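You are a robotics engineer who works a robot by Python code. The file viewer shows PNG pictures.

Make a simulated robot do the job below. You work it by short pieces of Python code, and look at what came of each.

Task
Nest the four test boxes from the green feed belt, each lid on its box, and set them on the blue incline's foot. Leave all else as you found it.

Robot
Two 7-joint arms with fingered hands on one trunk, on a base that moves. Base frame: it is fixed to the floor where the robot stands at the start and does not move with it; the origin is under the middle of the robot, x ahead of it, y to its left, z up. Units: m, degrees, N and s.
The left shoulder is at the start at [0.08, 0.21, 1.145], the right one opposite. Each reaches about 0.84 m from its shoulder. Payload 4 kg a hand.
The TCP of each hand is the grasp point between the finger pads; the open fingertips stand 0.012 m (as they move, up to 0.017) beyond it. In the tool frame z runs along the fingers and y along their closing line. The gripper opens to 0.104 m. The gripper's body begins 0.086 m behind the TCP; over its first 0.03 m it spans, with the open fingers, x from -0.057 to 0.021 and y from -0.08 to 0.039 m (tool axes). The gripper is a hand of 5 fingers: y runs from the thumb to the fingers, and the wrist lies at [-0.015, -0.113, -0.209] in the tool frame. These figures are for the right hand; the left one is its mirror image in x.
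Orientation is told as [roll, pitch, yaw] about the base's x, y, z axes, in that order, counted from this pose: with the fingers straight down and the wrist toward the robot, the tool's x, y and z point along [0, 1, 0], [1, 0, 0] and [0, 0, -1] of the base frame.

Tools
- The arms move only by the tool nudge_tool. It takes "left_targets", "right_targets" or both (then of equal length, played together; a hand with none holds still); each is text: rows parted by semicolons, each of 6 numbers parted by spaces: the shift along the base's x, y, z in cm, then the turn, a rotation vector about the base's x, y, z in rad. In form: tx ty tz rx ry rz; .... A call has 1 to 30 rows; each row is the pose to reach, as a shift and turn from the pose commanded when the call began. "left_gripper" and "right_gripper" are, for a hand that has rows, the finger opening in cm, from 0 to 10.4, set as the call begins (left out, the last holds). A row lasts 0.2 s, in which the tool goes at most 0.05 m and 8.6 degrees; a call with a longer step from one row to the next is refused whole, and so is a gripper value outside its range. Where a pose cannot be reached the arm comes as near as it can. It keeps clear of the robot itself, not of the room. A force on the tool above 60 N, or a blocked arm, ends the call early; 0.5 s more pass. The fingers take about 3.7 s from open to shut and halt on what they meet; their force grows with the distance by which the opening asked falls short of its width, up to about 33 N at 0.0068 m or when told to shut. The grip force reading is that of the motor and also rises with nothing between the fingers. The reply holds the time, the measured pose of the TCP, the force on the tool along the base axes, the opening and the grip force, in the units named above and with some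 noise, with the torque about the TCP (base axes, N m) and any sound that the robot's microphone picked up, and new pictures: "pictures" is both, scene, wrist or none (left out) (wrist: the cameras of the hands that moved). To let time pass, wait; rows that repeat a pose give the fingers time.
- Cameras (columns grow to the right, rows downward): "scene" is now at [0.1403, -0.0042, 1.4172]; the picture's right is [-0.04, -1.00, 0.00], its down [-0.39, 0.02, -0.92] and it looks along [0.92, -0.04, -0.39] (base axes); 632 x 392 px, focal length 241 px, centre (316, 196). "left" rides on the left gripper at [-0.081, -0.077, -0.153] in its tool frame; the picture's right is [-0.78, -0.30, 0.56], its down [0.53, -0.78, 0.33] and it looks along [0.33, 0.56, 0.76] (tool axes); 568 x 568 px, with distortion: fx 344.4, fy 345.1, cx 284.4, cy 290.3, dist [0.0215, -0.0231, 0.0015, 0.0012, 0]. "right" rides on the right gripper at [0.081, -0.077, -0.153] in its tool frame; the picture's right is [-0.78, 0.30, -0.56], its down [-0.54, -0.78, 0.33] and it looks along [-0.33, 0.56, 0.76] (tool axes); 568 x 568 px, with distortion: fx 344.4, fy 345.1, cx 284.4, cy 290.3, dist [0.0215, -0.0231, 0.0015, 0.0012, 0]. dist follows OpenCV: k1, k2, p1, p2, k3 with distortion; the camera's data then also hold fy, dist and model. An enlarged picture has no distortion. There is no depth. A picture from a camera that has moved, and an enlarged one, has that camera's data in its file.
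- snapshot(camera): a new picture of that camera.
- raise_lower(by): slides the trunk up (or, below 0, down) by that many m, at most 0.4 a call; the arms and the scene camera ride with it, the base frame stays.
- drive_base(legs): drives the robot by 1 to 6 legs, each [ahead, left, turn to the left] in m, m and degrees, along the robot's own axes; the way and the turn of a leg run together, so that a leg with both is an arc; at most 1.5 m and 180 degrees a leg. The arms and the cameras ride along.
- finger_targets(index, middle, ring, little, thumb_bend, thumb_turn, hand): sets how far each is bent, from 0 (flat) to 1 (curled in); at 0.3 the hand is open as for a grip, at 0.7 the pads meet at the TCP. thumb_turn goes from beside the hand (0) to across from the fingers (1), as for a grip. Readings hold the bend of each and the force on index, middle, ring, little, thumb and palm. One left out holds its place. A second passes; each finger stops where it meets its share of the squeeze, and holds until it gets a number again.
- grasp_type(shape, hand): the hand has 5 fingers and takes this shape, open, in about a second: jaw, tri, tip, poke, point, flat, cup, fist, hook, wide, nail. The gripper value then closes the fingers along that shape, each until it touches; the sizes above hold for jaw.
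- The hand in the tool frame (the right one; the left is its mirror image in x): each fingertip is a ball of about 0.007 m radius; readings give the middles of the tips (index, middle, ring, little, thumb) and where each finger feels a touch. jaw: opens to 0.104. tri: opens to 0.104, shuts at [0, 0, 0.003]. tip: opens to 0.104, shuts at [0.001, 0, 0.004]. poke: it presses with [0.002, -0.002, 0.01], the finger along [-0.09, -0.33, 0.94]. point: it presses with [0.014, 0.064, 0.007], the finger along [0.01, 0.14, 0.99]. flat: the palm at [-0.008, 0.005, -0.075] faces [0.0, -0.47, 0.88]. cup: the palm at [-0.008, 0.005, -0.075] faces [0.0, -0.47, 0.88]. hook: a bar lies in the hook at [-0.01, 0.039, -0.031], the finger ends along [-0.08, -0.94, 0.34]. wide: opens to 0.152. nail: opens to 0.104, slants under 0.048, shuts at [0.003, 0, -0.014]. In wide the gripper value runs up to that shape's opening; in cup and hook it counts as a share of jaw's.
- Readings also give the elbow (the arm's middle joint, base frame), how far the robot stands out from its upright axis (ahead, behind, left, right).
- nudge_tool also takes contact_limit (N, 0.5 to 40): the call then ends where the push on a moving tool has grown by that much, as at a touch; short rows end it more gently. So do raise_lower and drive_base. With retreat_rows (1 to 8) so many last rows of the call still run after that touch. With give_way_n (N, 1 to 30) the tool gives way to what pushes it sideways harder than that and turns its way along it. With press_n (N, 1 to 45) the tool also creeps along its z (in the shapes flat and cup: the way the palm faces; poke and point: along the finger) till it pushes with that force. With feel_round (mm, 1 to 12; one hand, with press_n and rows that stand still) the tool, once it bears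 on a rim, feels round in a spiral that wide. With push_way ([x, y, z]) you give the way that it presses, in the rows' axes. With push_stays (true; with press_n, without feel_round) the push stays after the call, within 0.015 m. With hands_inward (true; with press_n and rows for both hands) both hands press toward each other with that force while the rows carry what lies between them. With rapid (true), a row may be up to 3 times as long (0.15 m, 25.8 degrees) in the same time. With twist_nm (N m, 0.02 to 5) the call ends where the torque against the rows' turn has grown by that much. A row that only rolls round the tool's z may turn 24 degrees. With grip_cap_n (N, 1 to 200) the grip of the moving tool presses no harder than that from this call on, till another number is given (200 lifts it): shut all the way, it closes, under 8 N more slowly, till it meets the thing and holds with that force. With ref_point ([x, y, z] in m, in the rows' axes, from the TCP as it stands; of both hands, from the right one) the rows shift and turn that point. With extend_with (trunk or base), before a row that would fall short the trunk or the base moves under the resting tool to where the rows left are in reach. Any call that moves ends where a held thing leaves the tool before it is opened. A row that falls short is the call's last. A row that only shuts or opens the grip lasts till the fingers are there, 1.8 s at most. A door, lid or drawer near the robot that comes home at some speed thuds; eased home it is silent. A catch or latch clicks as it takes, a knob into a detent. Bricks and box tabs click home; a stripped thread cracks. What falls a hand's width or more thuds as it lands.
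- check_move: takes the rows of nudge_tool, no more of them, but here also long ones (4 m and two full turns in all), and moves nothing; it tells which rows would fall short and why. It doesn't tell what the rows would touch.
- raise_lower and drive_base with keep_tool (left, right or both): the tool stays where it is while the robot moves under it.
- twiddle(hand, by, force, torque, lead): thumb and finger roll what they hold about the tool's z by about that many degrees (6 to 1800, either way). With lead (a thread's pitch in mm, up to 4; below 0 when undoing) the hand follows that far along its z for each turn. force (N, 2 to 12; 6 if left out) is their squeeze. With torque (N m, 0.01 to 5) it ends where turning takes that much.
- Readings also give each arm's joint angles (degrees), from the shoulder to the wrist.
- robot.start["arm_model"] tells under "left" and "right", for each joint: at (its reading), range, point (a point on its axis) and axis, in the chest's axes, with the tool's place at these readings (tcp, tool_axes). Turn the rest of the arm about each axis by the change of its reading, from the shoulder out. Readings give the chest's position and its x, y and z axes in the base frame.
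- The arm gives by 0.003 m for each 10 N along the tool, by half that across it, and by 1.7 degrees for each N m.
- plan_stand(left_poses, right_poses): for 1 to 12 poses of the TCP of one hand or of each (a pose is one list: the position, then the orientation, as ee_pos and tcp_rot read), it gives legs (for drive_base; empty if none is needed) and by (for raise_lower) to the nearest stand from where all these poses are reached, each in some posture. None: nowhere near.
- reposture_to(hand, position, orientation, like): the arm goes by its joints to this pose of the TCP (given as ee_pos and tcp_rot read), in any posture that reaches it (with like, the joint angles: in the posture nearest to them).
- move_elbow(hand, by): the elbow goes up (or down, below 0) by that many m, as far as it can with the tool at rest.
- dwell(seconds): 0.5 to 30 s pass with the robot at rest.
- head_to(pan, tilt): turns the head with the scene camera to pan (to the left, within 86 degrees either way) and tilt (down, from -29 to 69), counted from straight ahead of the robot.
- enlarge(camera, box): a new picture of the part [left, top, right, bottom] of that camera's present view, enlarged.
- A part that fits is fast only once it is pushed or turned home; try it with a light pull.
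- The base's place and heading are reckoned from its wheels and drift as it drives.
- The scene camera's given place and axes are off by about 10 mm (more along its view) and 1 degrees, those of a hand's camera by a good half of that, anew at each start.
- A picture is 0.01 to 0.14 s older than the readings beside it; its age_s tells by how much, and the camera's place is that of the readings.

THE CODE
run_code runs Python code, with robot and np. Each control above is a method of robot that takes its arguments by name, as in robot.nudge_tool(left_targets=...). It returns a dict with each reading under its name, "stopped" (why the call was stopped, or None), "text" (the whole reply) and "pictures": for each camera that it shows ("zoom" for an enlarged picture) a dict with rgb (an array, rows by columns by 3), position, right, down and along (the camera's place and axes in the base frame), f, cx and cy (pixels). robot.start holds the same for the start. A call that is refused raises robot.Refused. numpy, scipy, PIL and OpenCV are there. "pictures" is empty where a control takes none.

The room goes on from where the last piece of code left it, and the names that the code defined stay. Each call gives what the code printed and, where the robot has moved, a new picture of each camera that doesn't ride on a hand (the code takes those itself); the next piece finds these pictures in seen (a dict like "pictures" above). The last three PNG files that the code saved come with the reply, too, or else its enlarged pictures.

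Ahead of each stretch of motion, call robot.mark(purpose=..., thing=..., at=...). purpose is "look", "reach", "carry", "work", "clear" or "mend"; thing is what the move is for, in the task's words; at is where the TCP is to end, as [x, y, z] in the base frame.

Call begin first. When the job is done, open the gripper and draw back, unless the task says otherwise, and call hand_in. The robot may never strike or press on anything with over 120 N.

Request:
begin()

```text
The code runs in /workdir/runs/start0.
clock: 0.0
left_ee_pos: [0.5309, 0.3014, 0.9359]
left_tcp_rot: [-0.1, 0.1, 0.0]
left_ft_force: [-0.1, -0.1, -0.4]
left_wrist_torque: [0.01, 0.0, -0.01]
left_finger_gap: 0.1038
left_finger_force: 0.1
left_shape: jaw
left_bend: [0.3, 0.3, 0.3, 0.3, 0.3, 0.97]
left_finger forces: [0.1, 0.1, 0.0, 0.0, 0.1, 0.0]
left_fingertips: [[-0.0064, 0.0579, 0.0028], [0.0113, 0.0586, 0.0037], [0.0281, 0.0604, -0.0007], [0.0426, 0.0568, -0.0192], [0.0006, -0.0596, 0.0022]]
left_joint angles: [16.6, 39.7, 1.3, 100.8, 10.2, -104.6, -12.1]
left_elbow: [0.2485, 0.2577, 0.9002]
right_ee_pos: [0.481, -0.1605, 0.953]
right_tcp_rot: [-0.1, 0.1, 0.0]
right_ft_force: [0.3, 0.0, 0.1]
right_wrist_torque: [0.01, -0.01, 0.0]
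right_finger_gap: 0.1038
right_finger_force: 0.0
right_shape: jaw
right_bend: [0.3, 0.3, 0.3, 0.3, 0.3, 0.97]
right_finger forces: [0.1, 0.0, 0.0, 0.0, 0.1, 0.0]
right_fingertips: [[0.0059, 0.0582, 0.0029], [-0.0103, 0.0584, 0.0037], [-0.0281, 0.0588, 0.0003], [-0.0426, 0.0572, -0.0184], [-0.0003, -0.0592, 0.0023]]
right_joint angles: [-2.8, 36.0, -4.6, 115.2, -1.9, -114.3, 6.0]
right_elbow: [0.2403, -0.2036, 0.894]
trunk travel left (down, up): [-0.52, 0.32]
robot x, y, heading: [0.0007, -0.0024, 0.0]
stands out: [0.608, 0.27, 0.364, 0.277]
chest position: [0.003, 0.0024, 1.1457]
chest axes: [[1.0, 0.0, -0.0026], [0.0, 1.0, -0.0004], [0.0026, 0.0004, 1.0]]
head pan, tilt: [-2.5, 22.6]
at 0 s; pictures: scene
```

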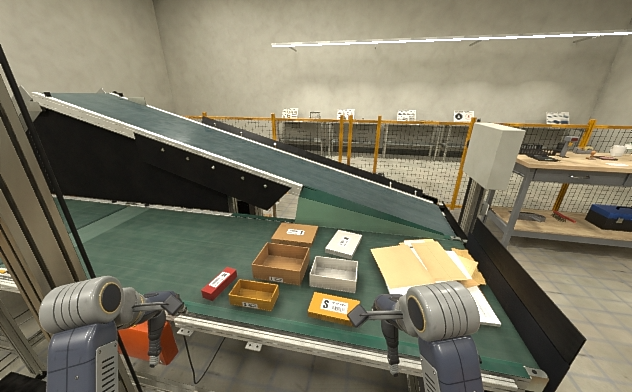

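```python
print({k:v for k,v in robot.start.items() if k not in('pictures','text')})
p=robot.start['pictures']['scene']
print({k:v for k,v in p.items() if k!='rgb'})
from PIL import Image
r=robot.enlarge(camera='scene',box=[190,210,390,335])
z=r['pictures']['zoom'];print({k:v for k,v in z.items() if k!='rgb'}, z['rgb'].shape)
Image.fromarray(z['rgb']).save('z1.png')
r2=robot.enlarge(camera='scene',box=[280,130,560,330])
Image.fromarray(r2['pictures']['zoom']['rgb']).save('z2.png')
Image.fromarray(p['rgb']).resize((1580,980),Image.LANCZOS).save('s.png')
```

```text
{'stopped': None, 'clock': 0.0, 'left_ee_pos': [0.5309, 0.3014, 0.9359], 'left_tcp_rot': [-0.1, 0.1, 0.0], 'left_ft_force': [-0.1, -0.1, -0.4], 'left_wrist_torque': [0.01, 0.0, -0.01], 'left_finger_gap': 0.1038, 'left_finger_force': 0.1, 'left_shape': 'jaw', 'left_bend': [0.3, 0.3, 0.3, 0.3, 0.3, 0.97], 'left_finger forces': [0.1, 0.1, 0.0, 0.0, 0.1, 0.0], 'left_fingertips': [[-0.0064, 0.0579, 0.0028], [0.0113, 0.0586, 0.0037], [0.0281, 0.0604, -0.0007], [0.0426, 0.0568, -0.0192], [0.0006, -0.0596, 0.0022]], 'left_joint angles': [16.6, 39.7, 1.3, 100.8, 10.2, -104.6, -12.1], 'left_elbow': [0.2485, 0.2577, 0.9002], 'right_ee_pos': [0.481, -0.1605, 0.953], 'right_tcp_rot': [-0.1, 0.1, 0.0], 'right_ft_force': [0.3, 0.0, 0.1], 'right_wrist_torque': [0.01, -0.01, 0.0], 'right_finger_gap': 0.1038, 'right_finger_force': 0.0, 'right_shape': 'jaw', 'right_bend': [0.3, 0.3, 0.3, 0.3, 0.3, 0.97], 'right_finger forces': [0.1, 0.0, 0.0, 0.0, 0.1, 0.0], 'right_fingertips': [[0.0059, 0.0582, 0.0029], [-0.0103, 0.0584, 0.0037], [-0.0281, 0.0588, 0.0003], [-0.0426, 0.0572, -0.0184], [-0.0003, -0.0592, 0.0023]], 'right_joint angles': [-2.8, 36.0, -4.6, 115.2, -1.9, -114.3, 6.0], 'right_elbow': [0.2403, -0.2036, 0.894], 'trunk travel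 left (down, up)': [-0.52, 0.32], 'robot x, y, heading': [0.0007, -0.0024, 0.0], 'stands out': [0.608, 0.27, 0.364, 0.277], 'chest position': [0.003, 0.0024, 1.1457], 'chest axes': [[1.0, 0.0, -0.0026], [0.0, 1.0, -0.0004], [0.0026, 0.0004, 1.0]], 'head pan, tilt': [-2.5, 22.6], 'arm_model': {'left': {'at': [16.64, 39.72, 1.29, 100.76, 10.19, -104.57, -12.13], 'range': [[-107.0, 107.0], [-66.0, 124.0], [-147.0, 147.0], [2.0, 147.0], [-164.0, 164.0], [-115.0, 115.0], [-172.0, 172.0]], 'point': [[0.0768, 0.2095, 0.0704], [0.077, 0.2096, 0.0004], [0.1323, 0.2261, -0.0687], [0.2467, 0.2597, -0.2427], [0.2896, 0.2747, -0.1558], [0.4123, 0.3161, 0.0018], [0.4546, 0.3162, -0.0539]], 'axis': [[-0.0026, -0.0004, 1.0], [0.2863, -0.9581, 0.0004], [-0.6143, -0.1833, 0.7675], [0.3029, -0.9529, 0.0149], [-0.6012, -0.2032, -0.7728], [0.1673, -0.9777, 0.1268], [-0.6051, -0.0003, 0.7962]], 'slides': [False, False, False, False, False, False, False], 'tcp': [0.5266, 0.3012, -0.2069], 'tool_axes': [[-0.0001, 1.0, 0.0003], [1.0, 0.0001, 0.0041], [0.0041, 0.0003, -1.0]]}, 'right': {'at': [-2.8, 36.05, -4.56, 115.18, -1.93, -114.29, 6.0], 'range': [[-107.0, 107.0], [-66.0, 124.0], [-147.0, 147.0], [2.0, 147.0], [-164.0, 164.0], [-115.0, 115.0], [-172.0, 172.0]], 'point': [[0.0768, -0.2105, 0.0702], [0.077, -0.2104, 0.0002], [0.1301, -0.2078, -0.0724], [0.238, -0.2041, -0.2537], [0.2659, -0.1965, -0.16], [0.3623, -0.1771, 0.0188], [0.4047, -0.1771, -0.037]], 'axis': [[0.0026, 0.0004, -1.0], [0.0489, -0.9988, -0.0003], [0.5898, 0.0291, -0.807], [0.1129, -0.9925, 0.0467], [0.4727, 0.095, 0.8761], [0.0834, -0.9945, 0.0629], [0.6052, 0.0004, -0.7961]], 'slides': [False, False, False, False, False, False, False], 'tcp': [0.4766, -0.162, -0.19], 'tool_axes': [[-0.0001, 1.0, 0.0004], [1.0, 0.0001, 0.0042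], [0.0042, 0.0004, -1.0]]}}}
{'position': array([ 0.1403, -0.0042,  1.4172]), 'right': array([-4.42e-02, -9.99e-01,  5.00e-04]), 'down': array([-0.3865,  0.0166, -0.9221]), 'along': array([ 0.9212, -0.041 , -0.3869]), 'f': 241.1, 'cx': 316.0, 'cy': 196.0, 'age_s': 0.041}
{'position': array([ 0.1403, -0.0042,  1.4172]), 'right': array([-4.42e-02, -9.99e-01,  5.00e-04]), 'down': array([-0.3865,  0.0166, -0.9221]), 'along': array([ 0.9212, -0.041 , -0.3869]), 'f': 756.2, 'cx': 397.5, 'cy': -43.9, 'age_s': 0.041} (392, 632, 3)
at 0 s; pictures: z1.png, z2.png, s.png
```

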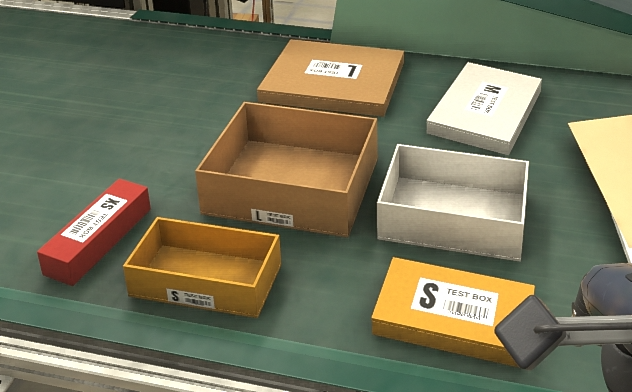

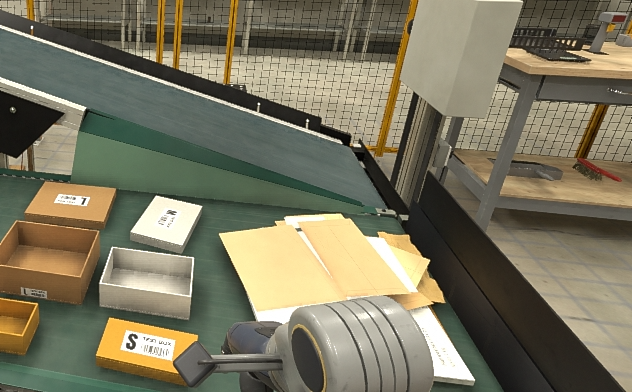

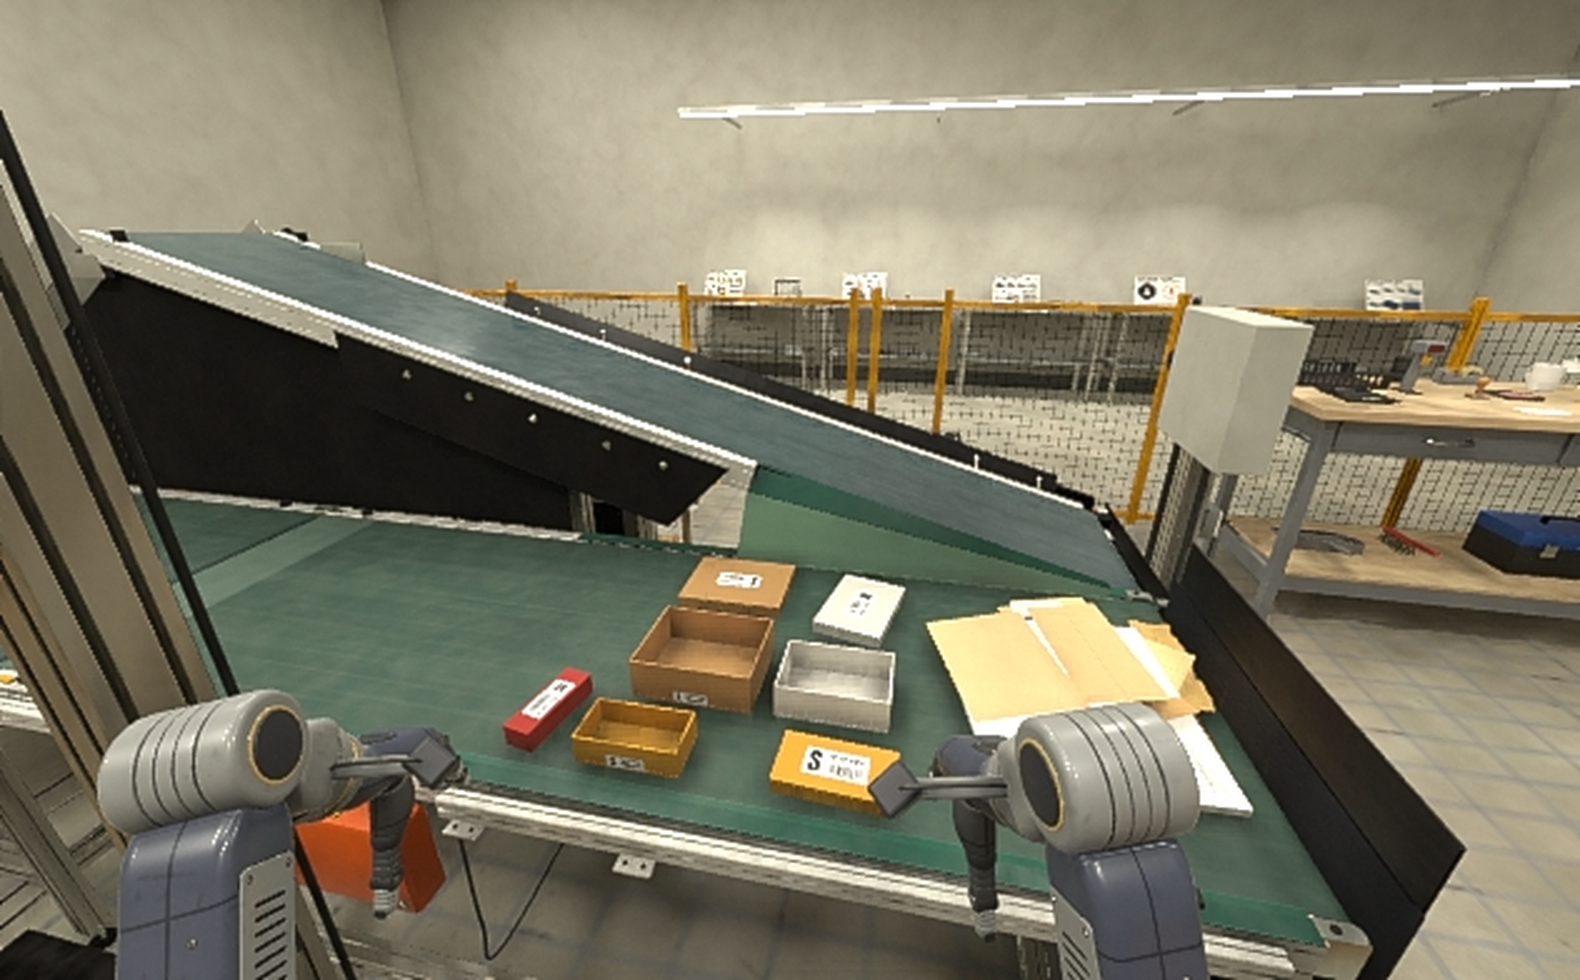

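```python
import pickle, os
PICS={}
def keep(name,pic,scale=1):
    PICS[name]=pic
    im=Image.fromarray(pic['rgb'])
    if scale!=1: im=im.resize((int(im.width*scale),int(im.height*scale)),Image.LANCZOS)
    im.save(name+'.png')
    return pic
def info(p): return {k:v for k,v in p.items() if k!='rgb'}
for c in ['left','right']:
    r=robot.snapshot(camera=c)
    print(r['pictures'].keys())
    pp=keep(c+'0',r['pictures'][c],2);print(info(pp))
PICS['z1']=z;PICS['s0']=p
```

```text
dict_keys(['left'])
{'position': array([0.454 , 0.2218, 1.0872]), 'right': array([-0.2967, -0.7756, -0.5571]), 'down': array([-0.7764,  0.5356, -0.3321]), 'along': array([ 0.556 ,  0.334 , -0.7612]), 'f': 344.4, 'cx': 284.4, 'cy': 290.3, 'fy': 345.1, 'dist': array([ 0.0215, -0.0231,  0.0015,  0.0012,  0.    ]), 'model': 'radial', 'age_s': 0.05}
dict_keys(['right'])
{'position': array([ 0.4041, -0.0792,  1.1056]), 'right': array([ 0.297 , -0.7762,  0.5562]), 'down': array([-0.7771, -0.5349, -0.3316]), 'along': array([ 0.5549, -0.3338, -0.7621]), 'f': 344.4, 'cx': 284.4, 'cy': 290.3, 'fy': 345.1, 'dist': array([ 0.0215, -0.0231,  0.0015,  0.0012,  0.    ]), 'model': 'radial', 'age_s': 0.044}
at 0 s; pictures: left0.png, right0.png
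```

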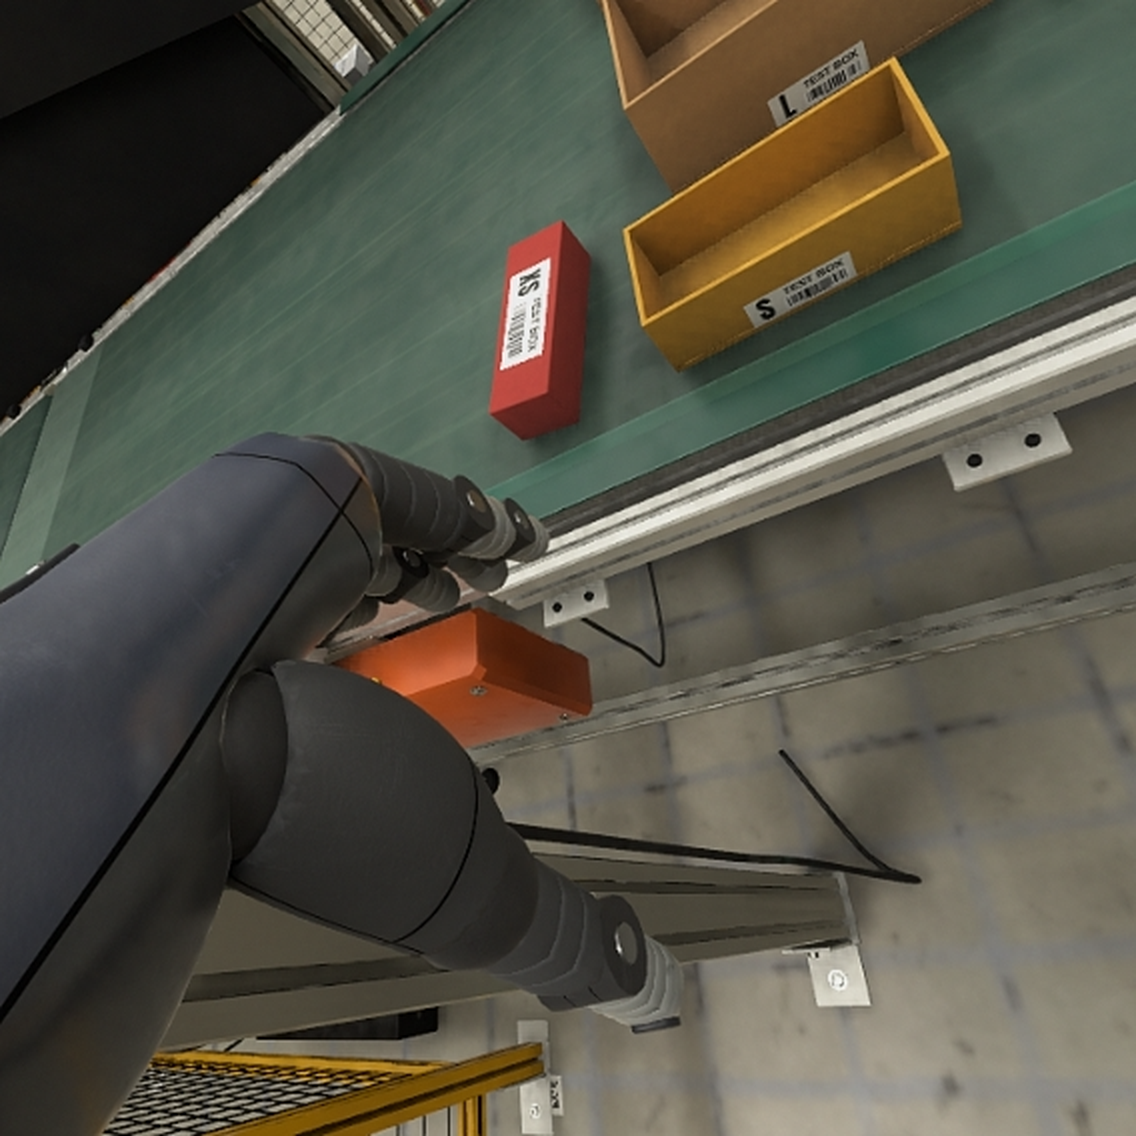

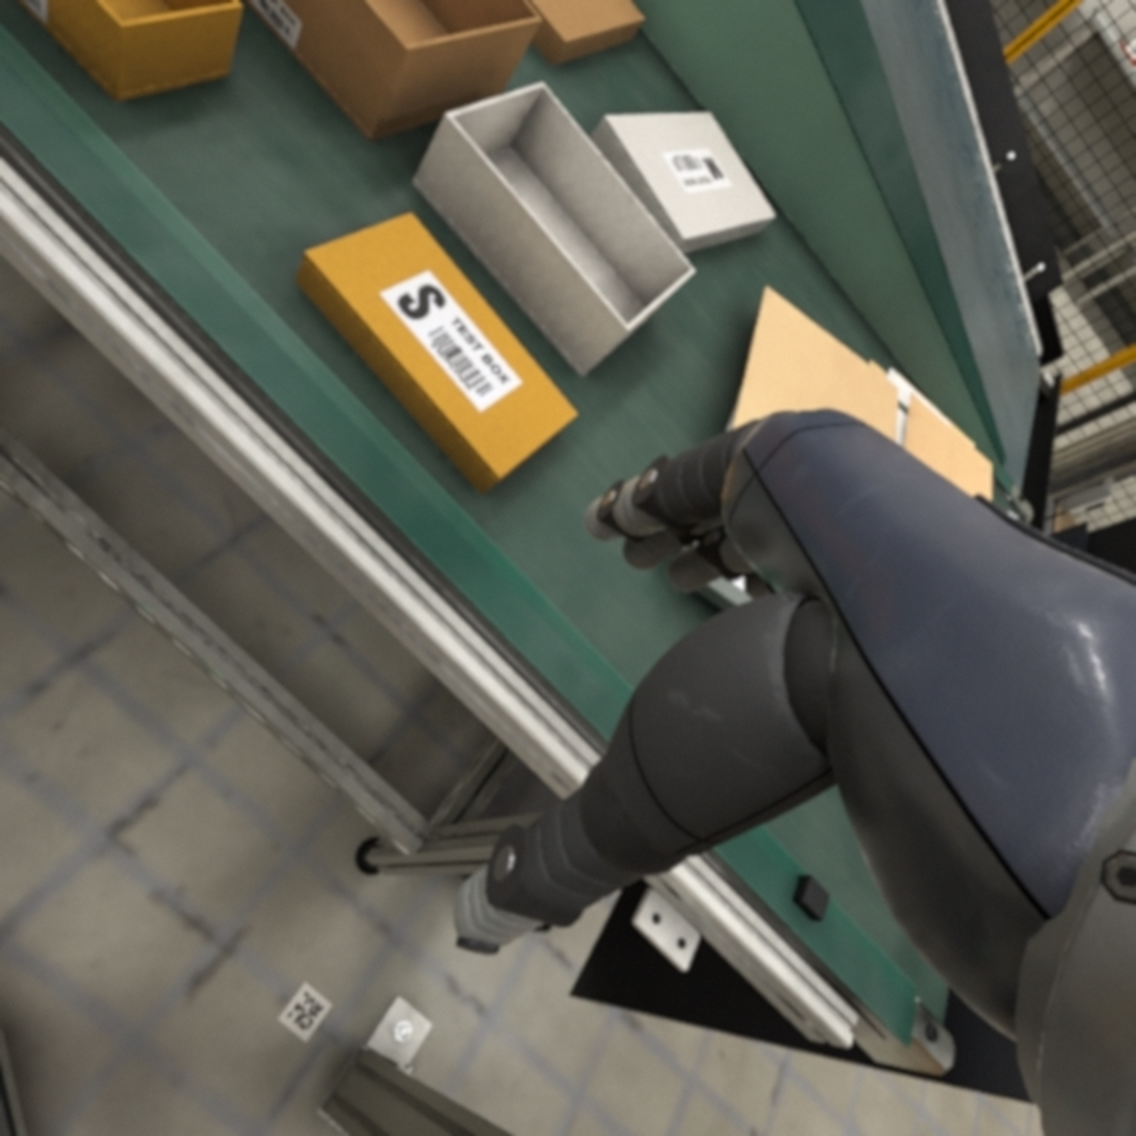

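```python
import cv2
from scipy.spatial.transform import Rotation as Rot
from scipy.optimize import least_squares
np.set_printoptions(precision=4,suppress=True,linewidth=160)
def camR(p):
    R=np.array([p['right'],p['down'],p['along']]).T
    U,_,Vt=np.linalg.svd(R);return U@Vt
def ray(p,u,v):
    K=np.array([[p['f'],0,p['cx']],[0,p.get('fy',p['f']),p['cy']],[0,0,1.]])
    if 'dist' in p and p['dist'] is not None:
        x,y=cv2.undistortPoints(np.array([[[u,v]]],float),K,np.array(p['dist'],float))[0,0]
    else: x,y=(u-K[0,2])/K[0,0],(v-K[1,2])/K[1,1]
    d=camR(p)@np.array([x,y,1.]);return np.array(p['position']),d/np.linalg.norm(d)
def proj(p,P):
    P=np.atleast_2d(P);c=(P-np.array(p['position']))@camR(p)
    x,y=c[:,0]/c[:,2],c[:,1]/c[:,2]
    if 'dist' in p and p['dist'] is not None:
        k1,k2,p1,p2,k3=p['dist'];r2=x*x+y*y;s=1+k1*r2+k2*r2**2+k3*r2**3
        x,y=x*s+2*p1*x*y+p2*(r2+2*x*x),y*s+p1*(r2+2*y*y)+2*p2*x*y
    return np.c_[p['f']*x+p['cx'],p.get('fy',p['f'])*y+p['cy']]
def onz(p,u,v,z):
    o,d=ray(p,u,v);return o+d*(z-o[2])/d[2]
def tri(*obs):
    A=np.zeros((3,3));b=np.zeros(3);rs=[ray(*o) for o in obs]
    for o,d in rs:
        M=np.eye(3)-np.outer(d,d);A+=M;b+=M@o
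    P=np.linalg.solve(A,b)
    return P,[round(float(np.linalg.norm(np.cross(P-o,d))),4) for o,d in rs]
def zoom(name,cam,box,scale=2):
    r=robot.enlarge(camera=cam,box=list(map(int,box)));pic=r['pictures']['zoom'];keep(name,pic,scale);return pic
for n,b in [('za',[195,255,290,314]),('zb',[245,218,355,286]),('zc',[295,248,405,328])]:
    print(info(zoom(n,'scene',b)))
```

```text
{'position': array([ 0.1403, -0.0042,  1.4172]), 'right': array([-0.0442, -0.999 ,  0.0005]), 'down': array([-0.3865,  0.0166, -0.9221]), 'along': array([ 0.9212, -0.041 , -0.3869]), 'f': 1602.1, 'cx': 804.3, 'cy': -392.0, 'age_s': 0.041}
{'position': array([ 0.1403, -0.0042,  1.4172]), 'right': array([-0.0442, -0.999 ,  0.0005]), 'down': array([-0.3865,  0.0166, -0.9221]), 'along': array([ 0.9212, -0.041 , -0.3869]), 'f': 1385.5, 'cx': 407.9, 'cy': -125.7, 'age_s': 0.041}
{'position': array([ 0.1403, -0.0042,  1.4172]), 'right': array([-0.0442, -0.999 ,  0.0005]), 'down': array([-0.3865,  0.0166, -0.9221]), 'along': array([ 0.9212, -0.041 , -0.3869]), 'f': 1181.6, 'cx': 149.4, 'cy': -254.8, 'age_s': 0.041}
at 0 s; pictures: za.png, zb.png, zc.png
```

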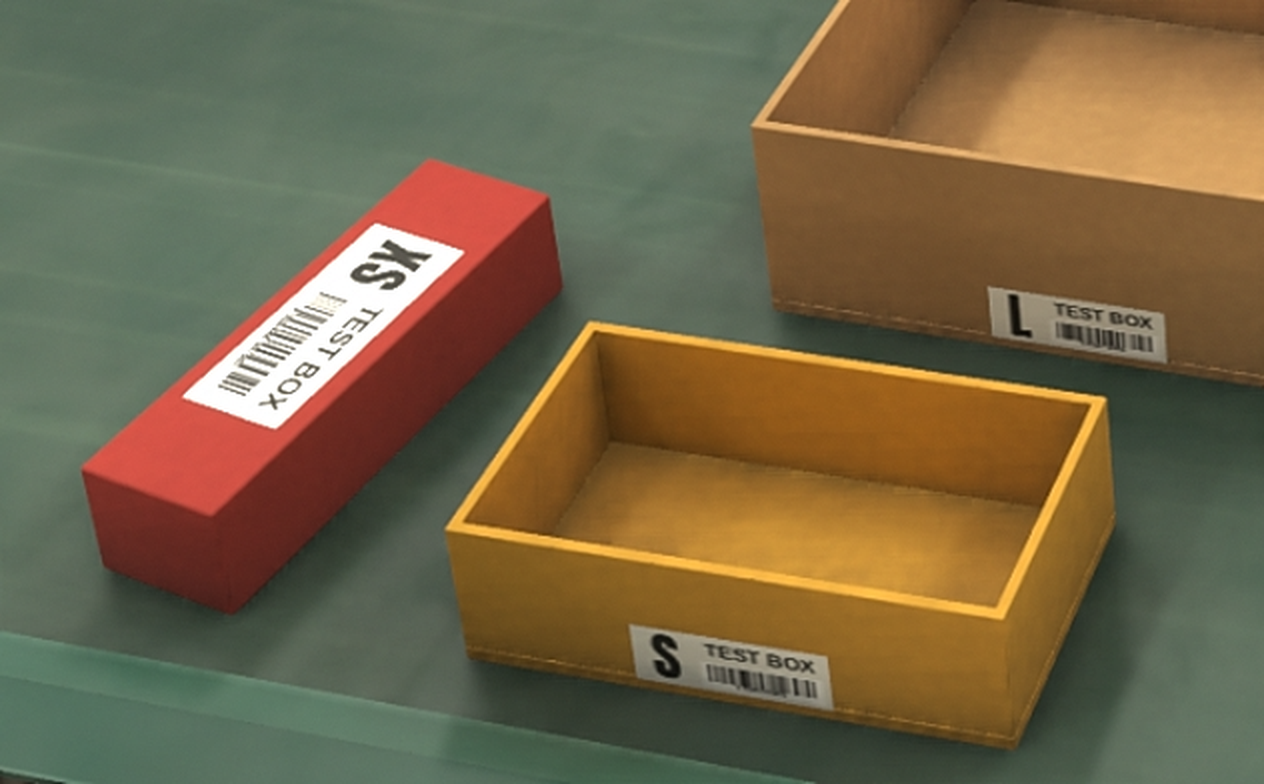

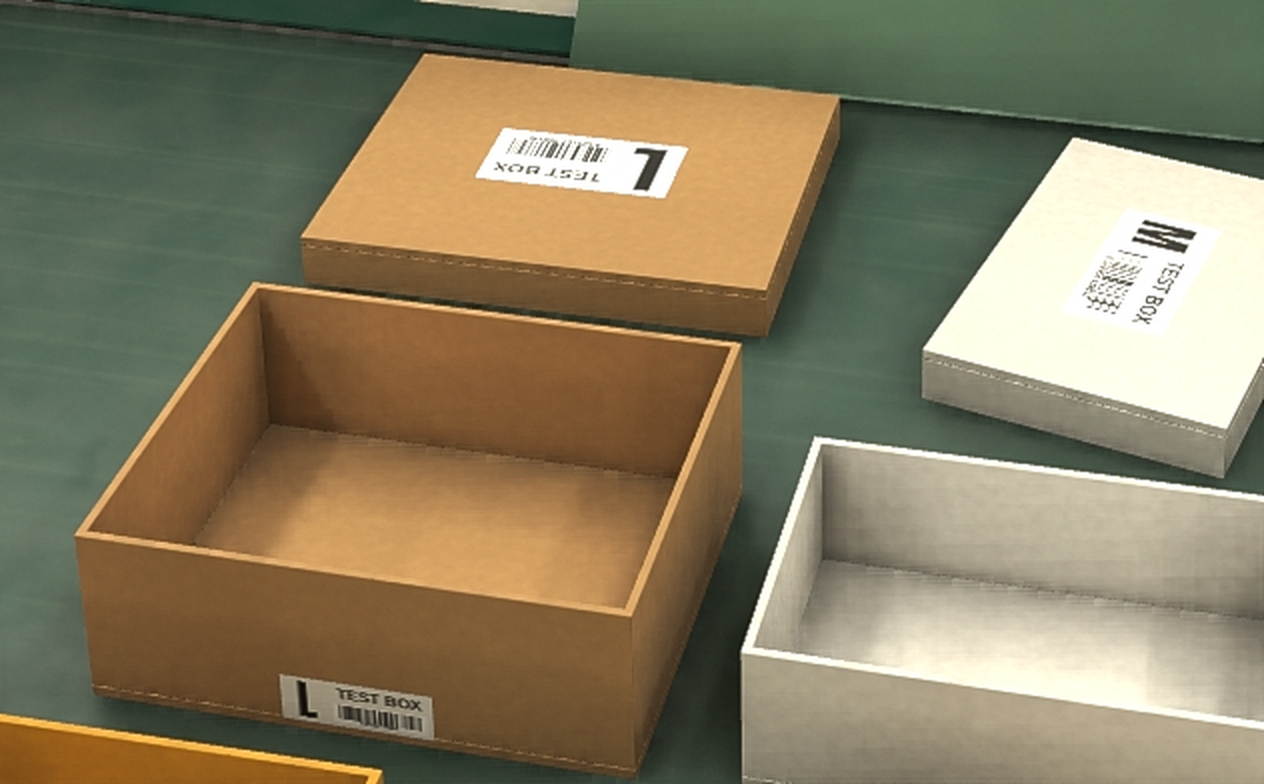

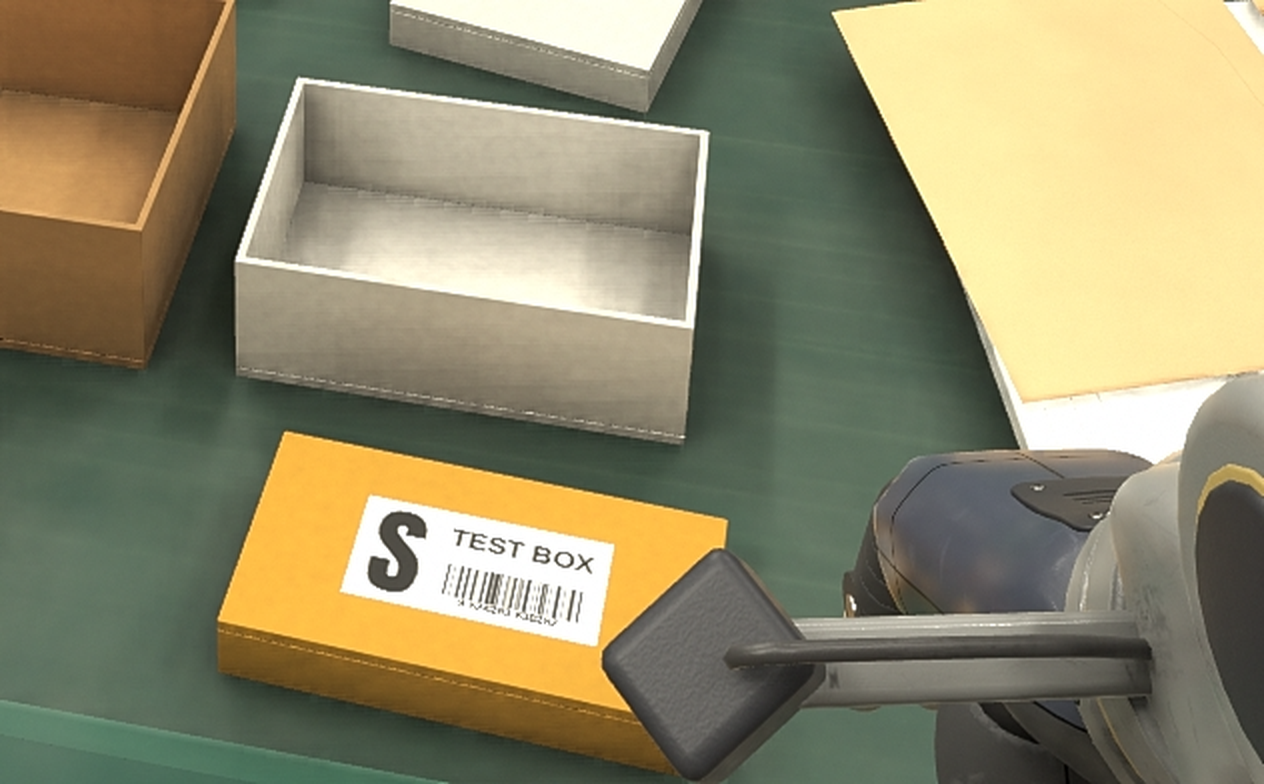

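```python
print(info(zoom('zd','scene',[305,218,385,268])))
print(info(zoom('zl','left',[230,0,500,270])))
print(info(zoom('zr','right',[135,0,405,270])))
```

```text
{'position': array([ 0.1403, -0.0042,  1.4172]), 'right': array([-0.0442, -0.999 ,  0.0005]), 'down': array([-0.3865,  0.0166, -0.9221]), 'along': array([ 0.9212, -0.041 , -0.3869]), 'f': 1890.5, 'cx': 88.6, 'cy': -172.5, 'age_s': 0.041}
{'position': array([0.454 , 0.2218, 1.0872]), 'right': array([-0.2967, -0.7756, -0.5571]), 'down': array([-0.7764,  0.5356, -0.3321]), 'along': array([ 0.556 ,  0.334 , -0.7612]), 'f': 719.7, 'cx': 114.9, 'cy': 610.2, 'age_s': 0.05}
{'position': array([ 0.4041, -0.0792,  1.1056]), 'right': array([ 0.297 , -0.7762,  0.5562]), 'down': array([-0.7771, -0.5349, -0.3316]), 'along': array([ 0.5549, -0.3338, -0.7621]), 'f': 722.2, 'cx': 315.3, 'cy': 610.3, 'age_s': 0.044}
at 0 s; pictures: zd.png, zl.png, zr.png
```

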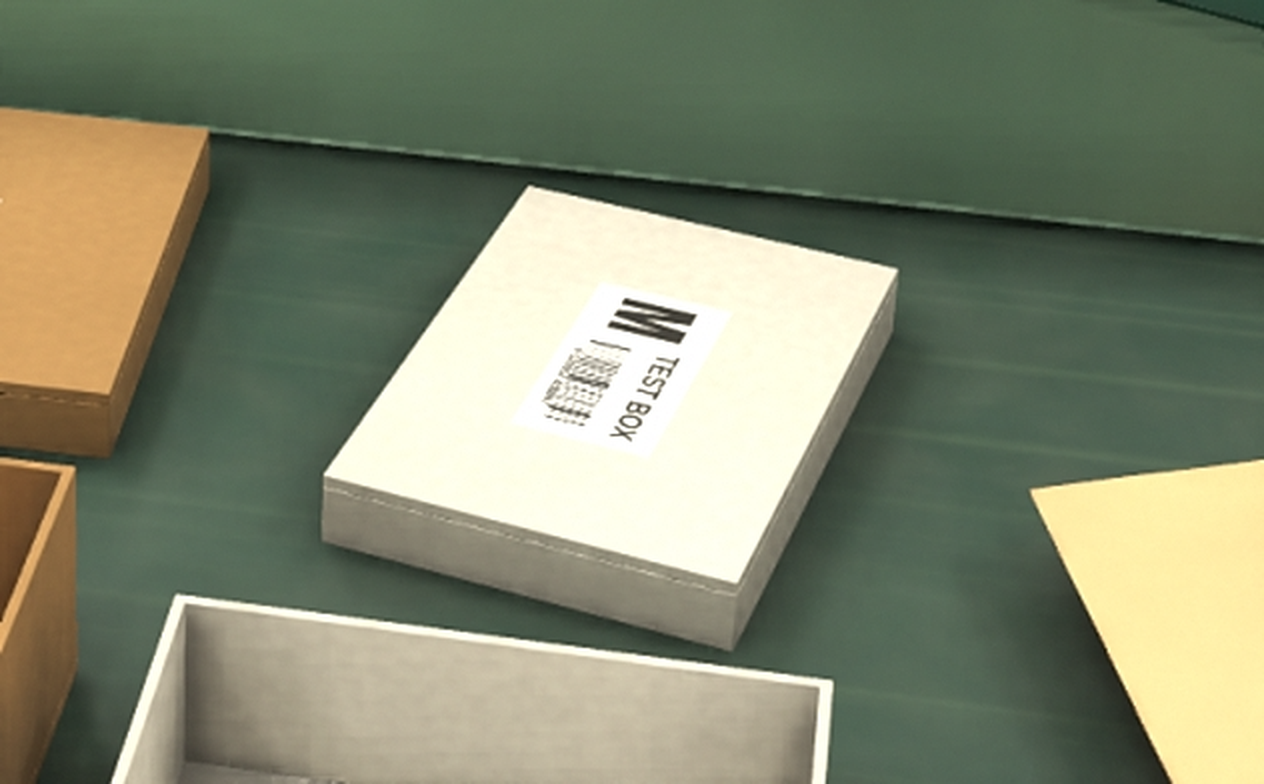

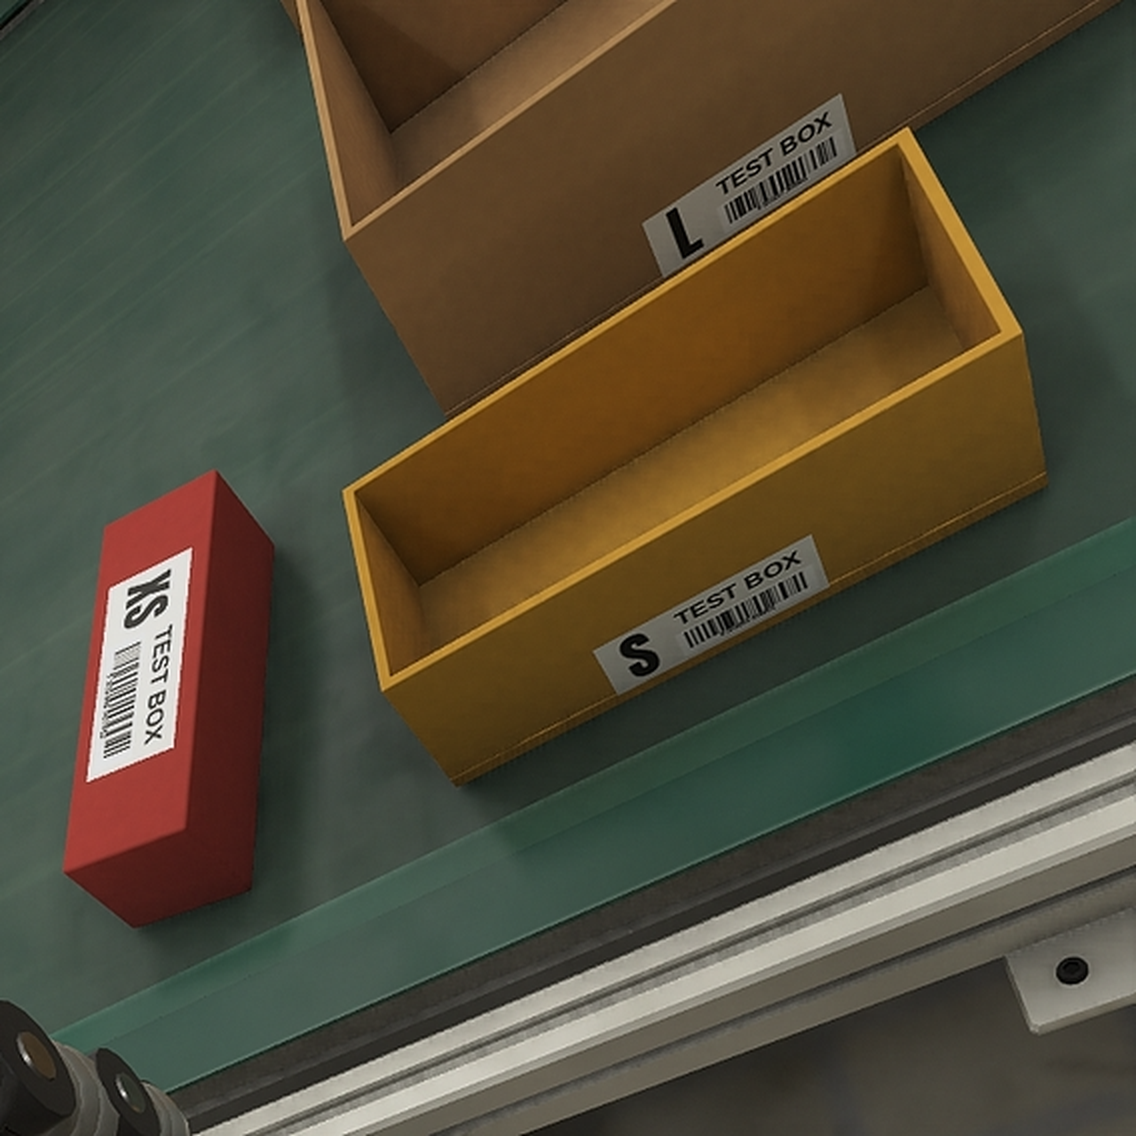

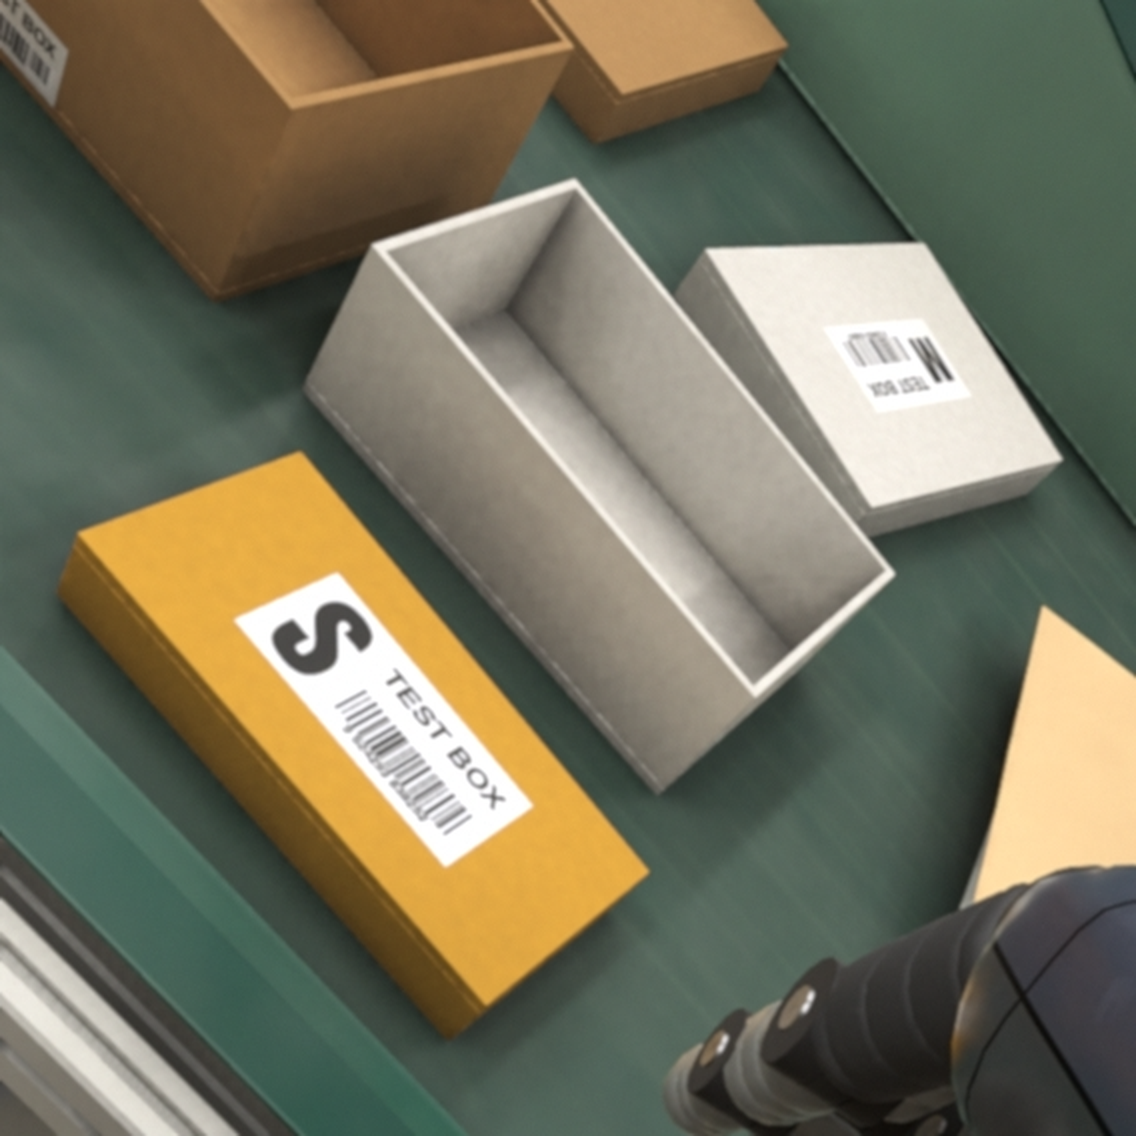

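```python
CAM={'za':'scene','zb':'scene','zc':'scene','zd':'scene','z1':'scene','s0':'scene','zl':'left','left0':'left','zr':'right','right0':'right'}
OBS=[]
def add(pic,obj,s=2,**k):
    for c,(u,v) in k.items(): OBS.append((pic,obj,c,u/s,v/s))
add('za','XS',tFL=(82,468),tFR=(213,516),tBR=(550,196),tBL=(430,158),bFL=(105,567),bFR=(232,614),bBR=(563,290))
add('za','S',tFL=(445,528),tFR=(1004,617),tBR=(1106,397),tBL=(590,321),bFL=(470,659),bFR=(1016,749),bBR=(1116,523))
add('za','L',tFL=(751,125),bFL=(776,310))
add('zb','L',tFL=(76,534),tFR=(632,615),tBR=(741,343),tBL=(254,282),bFL=(96,695),bFR=(637,776),bBR=(743,495))
add('zb','Ll',tFL=(301,238),tFR=(768,290),tBR=(840,97),tBL=(424,54),bFR=(767,336),bFL=(304,284))
add('zc','M',tFL=(235,260),tFR=(693,325),tBR=(710,130),tBL=(298,78),bFL=(237,376),bFR=(684,444))
add('zc','Sl',tFL=(217,620),tBL=(285,431),tBR=(728,520),bFL=(219,671))
add('zd','Ml',tFL=(324,474),tFR=(738,584),tBR=(899,268),tBL=(530,185),bFL=(322,540),bFR=(733,651),bBR=(893,331))
add('zl','XS',tFL=(64,872),tFR=(186,829),tBR=(217,470),tBL=(105,526),bFL=(134,928),bFR=(251,888),bBR=(275,546))
add('zl','S',tFL=(384,691),tFR=(1023,331),tBR=(907,126),tBL=(342,491),bFL=(456,786),bFR=(1047,486))
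add('zl','L',tFL=(345,239))
add('zr','L',tFR=(293,108),tBR=(573,46),bFR=(216,300))
add('zr','Ll',tFR=(622,95),tBR=(789,45),bFR=(602,143))
add('zr','M',tFL=(372,245),tBL=(576,178),tBR=(896,573),tFR=(756,698),bFL=(304,392),bFR=(659,796))
add('zr','Ml',tFL=(706,249),tBL=(924,242),tBR=(1063,459),tFR=(873,509))
add('zr','Sl',tFL=(78,533),tBL=(301,451),tBR=(650,873),tFR=(487,1006),bFL=(57,596),bFR=(452,1041))
add('right0','S',tFR=(124,25),bFR=(121,101),bBR=(229,75))
def corr(p,c):
    q=dict(p);R=camR(p);q['position']=np.array(p['position'])+R@c[:3]
    R2=R@Rot.from_rotvec(c[3:6]).as_matrix();q['right'],q['down'],q['along']=R2.T;return q
def corner(o,c,z0):
    x,y,yaw,a,b,h=o
    lx=(-.5 if c[1]=='F' else .5)*a;ly=(.5 if c[2]=='L' else -.5)*b
    return np.array([x+lx*np.cos(yaw)-ly*np.sin(yaw),y+lx*np.sin(yaw)+ly*np.cos(yaw),z0+(h if c[0]=='t' else 0)])
names=['XS','S','Sl','M','Ml','L','Ll'];cams=['scene','left','right']
x0=[0.8]+[0]*18
for n in names:
    pts=np.array([onz(PICS[o[0]],o[3],o[4],0.82) for o in OBS if o[1]==n]);x0+=[*pts.mean(0)[:2],-0.2,.1,.1,.04]
def unpack(x): return x[0],{c:x[1+6*i:7+6*i] for i,c in enumerate(cams)},{n:x[19+6*i:25+6*i] for i,n in enumerate(names)}
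def res(x):
    z0,C,O=unpack(x);r=[];P={k:corr(PICS[k],C[CAM[k]]) for k in CAM}
    for pic,obj,c,u,v in OBS: r+=list((proj(P[pic],corner(O[obj],c,z0))[0]-[u,v])/0.8)
    r+=list(C['scene']/np.array([.007,.007,.012,.012,.012,.012]))
    for c in['left','right']: r+=list(C[c]/np.array([.004,.004,.006,.007,.007,.007]))
    return np.array(r)
sol=least_squares(res,np.array(x0,float),x_scale=0.01)
z0,C,O=unpack(sol.x);sd=np.sqrt(np.diag(np.linalg.inv(sol.jac.T@sol.jac)))
print(z0,sd[0],np.sqrt(np.mean(sol.fun**2)));print(C)
for n in names: print(n,O[n],np.degrees(O[n][2]),unpack(sd)[2][n])
for o,e in zip(OBS,sol.fun[:2*len(OBS)].reshape(-1,2)):
    if np.abs(e).max()>1.5: print(o,e)
```

```text
0.8083652143937826 0.007040039435148618 0.6530037591509907
{'scene': array([-0.0074, -0.0012,  0.0034,  0.0022,  0.01  ,  0.0037]), 'left': array([ 0.0005, -0.004 ,  0.0068, -0.0103,  0.0036, -0.0038]), 'right': array([-0.0003,  0.0042, -0.0076, -0.0032, -0.0118, -0.0008])}
XS [ 0.8082  0.2938 -0.4372  0.1222  0.0404  0.0314] -25.051516677587326 [0.008  0.0051 0.0054 0.0021 0.0007 0.0006]
S [ 0.7453  0.1664 -0.2458  0.0697  0.1368  0.0402] -14.082996285918913 [0.007  0.0036 0.0049 0.0012 0.0023 0.0007]
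Sl [ 0.6852 -0.0829 -0.3092  0.078   0.1452  0.0213] -17.717173377267255 [0.0061 0.0038 0.0051 0.0014 0.0024 0.0006]
M [ 0.8239 -0.1003 -0.2592  0.1051  0.1562  0.0508] -14.851538492285986 [0.0082 0.0042 0.0051 0.0019 0.0026 0.0009]
Ml [ 1.0307 -0.1708 -0.4779  0.164   0.1137  0.021 ] -27.37907625017219 [0.0117 0.0055 0.0049 0.003  0.0019 0.0005]
L [ 0.8882  0.0876 -0.2625  0.1391  0.1755  0.0615] -15.041994216859523 [0.0092 0.0035 0.005  0.0025 0.0029 0.0011]
Ll [ 1.1214  0.0436 -0.2461  0.1489  0.1848  0.0199] -14.10313162507704 [0.0132 0.0042 0.0055 0.0029 0.0032 0.0006]
('zr', 'Ll', 'tFR', 311.0, 47.5) [1.7521 0.3035]
('zr', 'Ll', 'bFR', 301.0, 71.5) [-3.1332 -0.0493]
('zr', 'Sl', 'bFL', 28.5, 298.0) [ 0.2808 -1.524 ]
('right0', 'S', 'bFR', 60.5, 50.5) [-2.0558  0.6174]
at 0 s; pictures: none, as the robot has not moved
```

```python
zoom('ze','scene',[285,150,505,286])
zoom('zf','scene',[330,205,632,392])
zoom('zg','scene',[0,180,342,392])
def cp(n): return corr(PICS[n],C[CAM[n]])
for n in['ze','zf','zg']:CAM[n]='scene'
for uv in [(210,130),(1264,243)]: print('guard',onz(cp('zd'),uv[0]/2,uv[1]/2,z0))
for uv in [(0,632),(815,783)]: print('strip',onz(cp('za'),uv[0]/2,uv[1]/2,z0))
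for uv in [(60,1030),(1136,515),(170,1090),(1136,678),(200,1133),(1136,742),(560,1136),(1136,905)]: print('strip l',onz(cp('zl'),uv[0]/2,uv[1]/2,z0))
```

```text
guard [ 1.2049 -0.0663  0.8084]
guard [ 1.1192 -0.3828  0.8084]
strip [0.7421 0.3554 0.8084]
strip [0.6879 0.1531 0.8084]
strip l [0.7468 0.3713 0.8084]
strip l [0.6749 0.1028 0.8084]
strip l [0.7032 0.3451 0.8084]
strip l [0.6424 0.1238 0.8084]
strip l [0.6851 0.3414 0.8084]
strip l [0.6303 0.1316 0.8084]
strip l [0.6257 0.2615 0.8084]
strip l [0.6009 0.1506 0.8084]
at 0 s; pictures: ze.png, zf.png, zg.png
```

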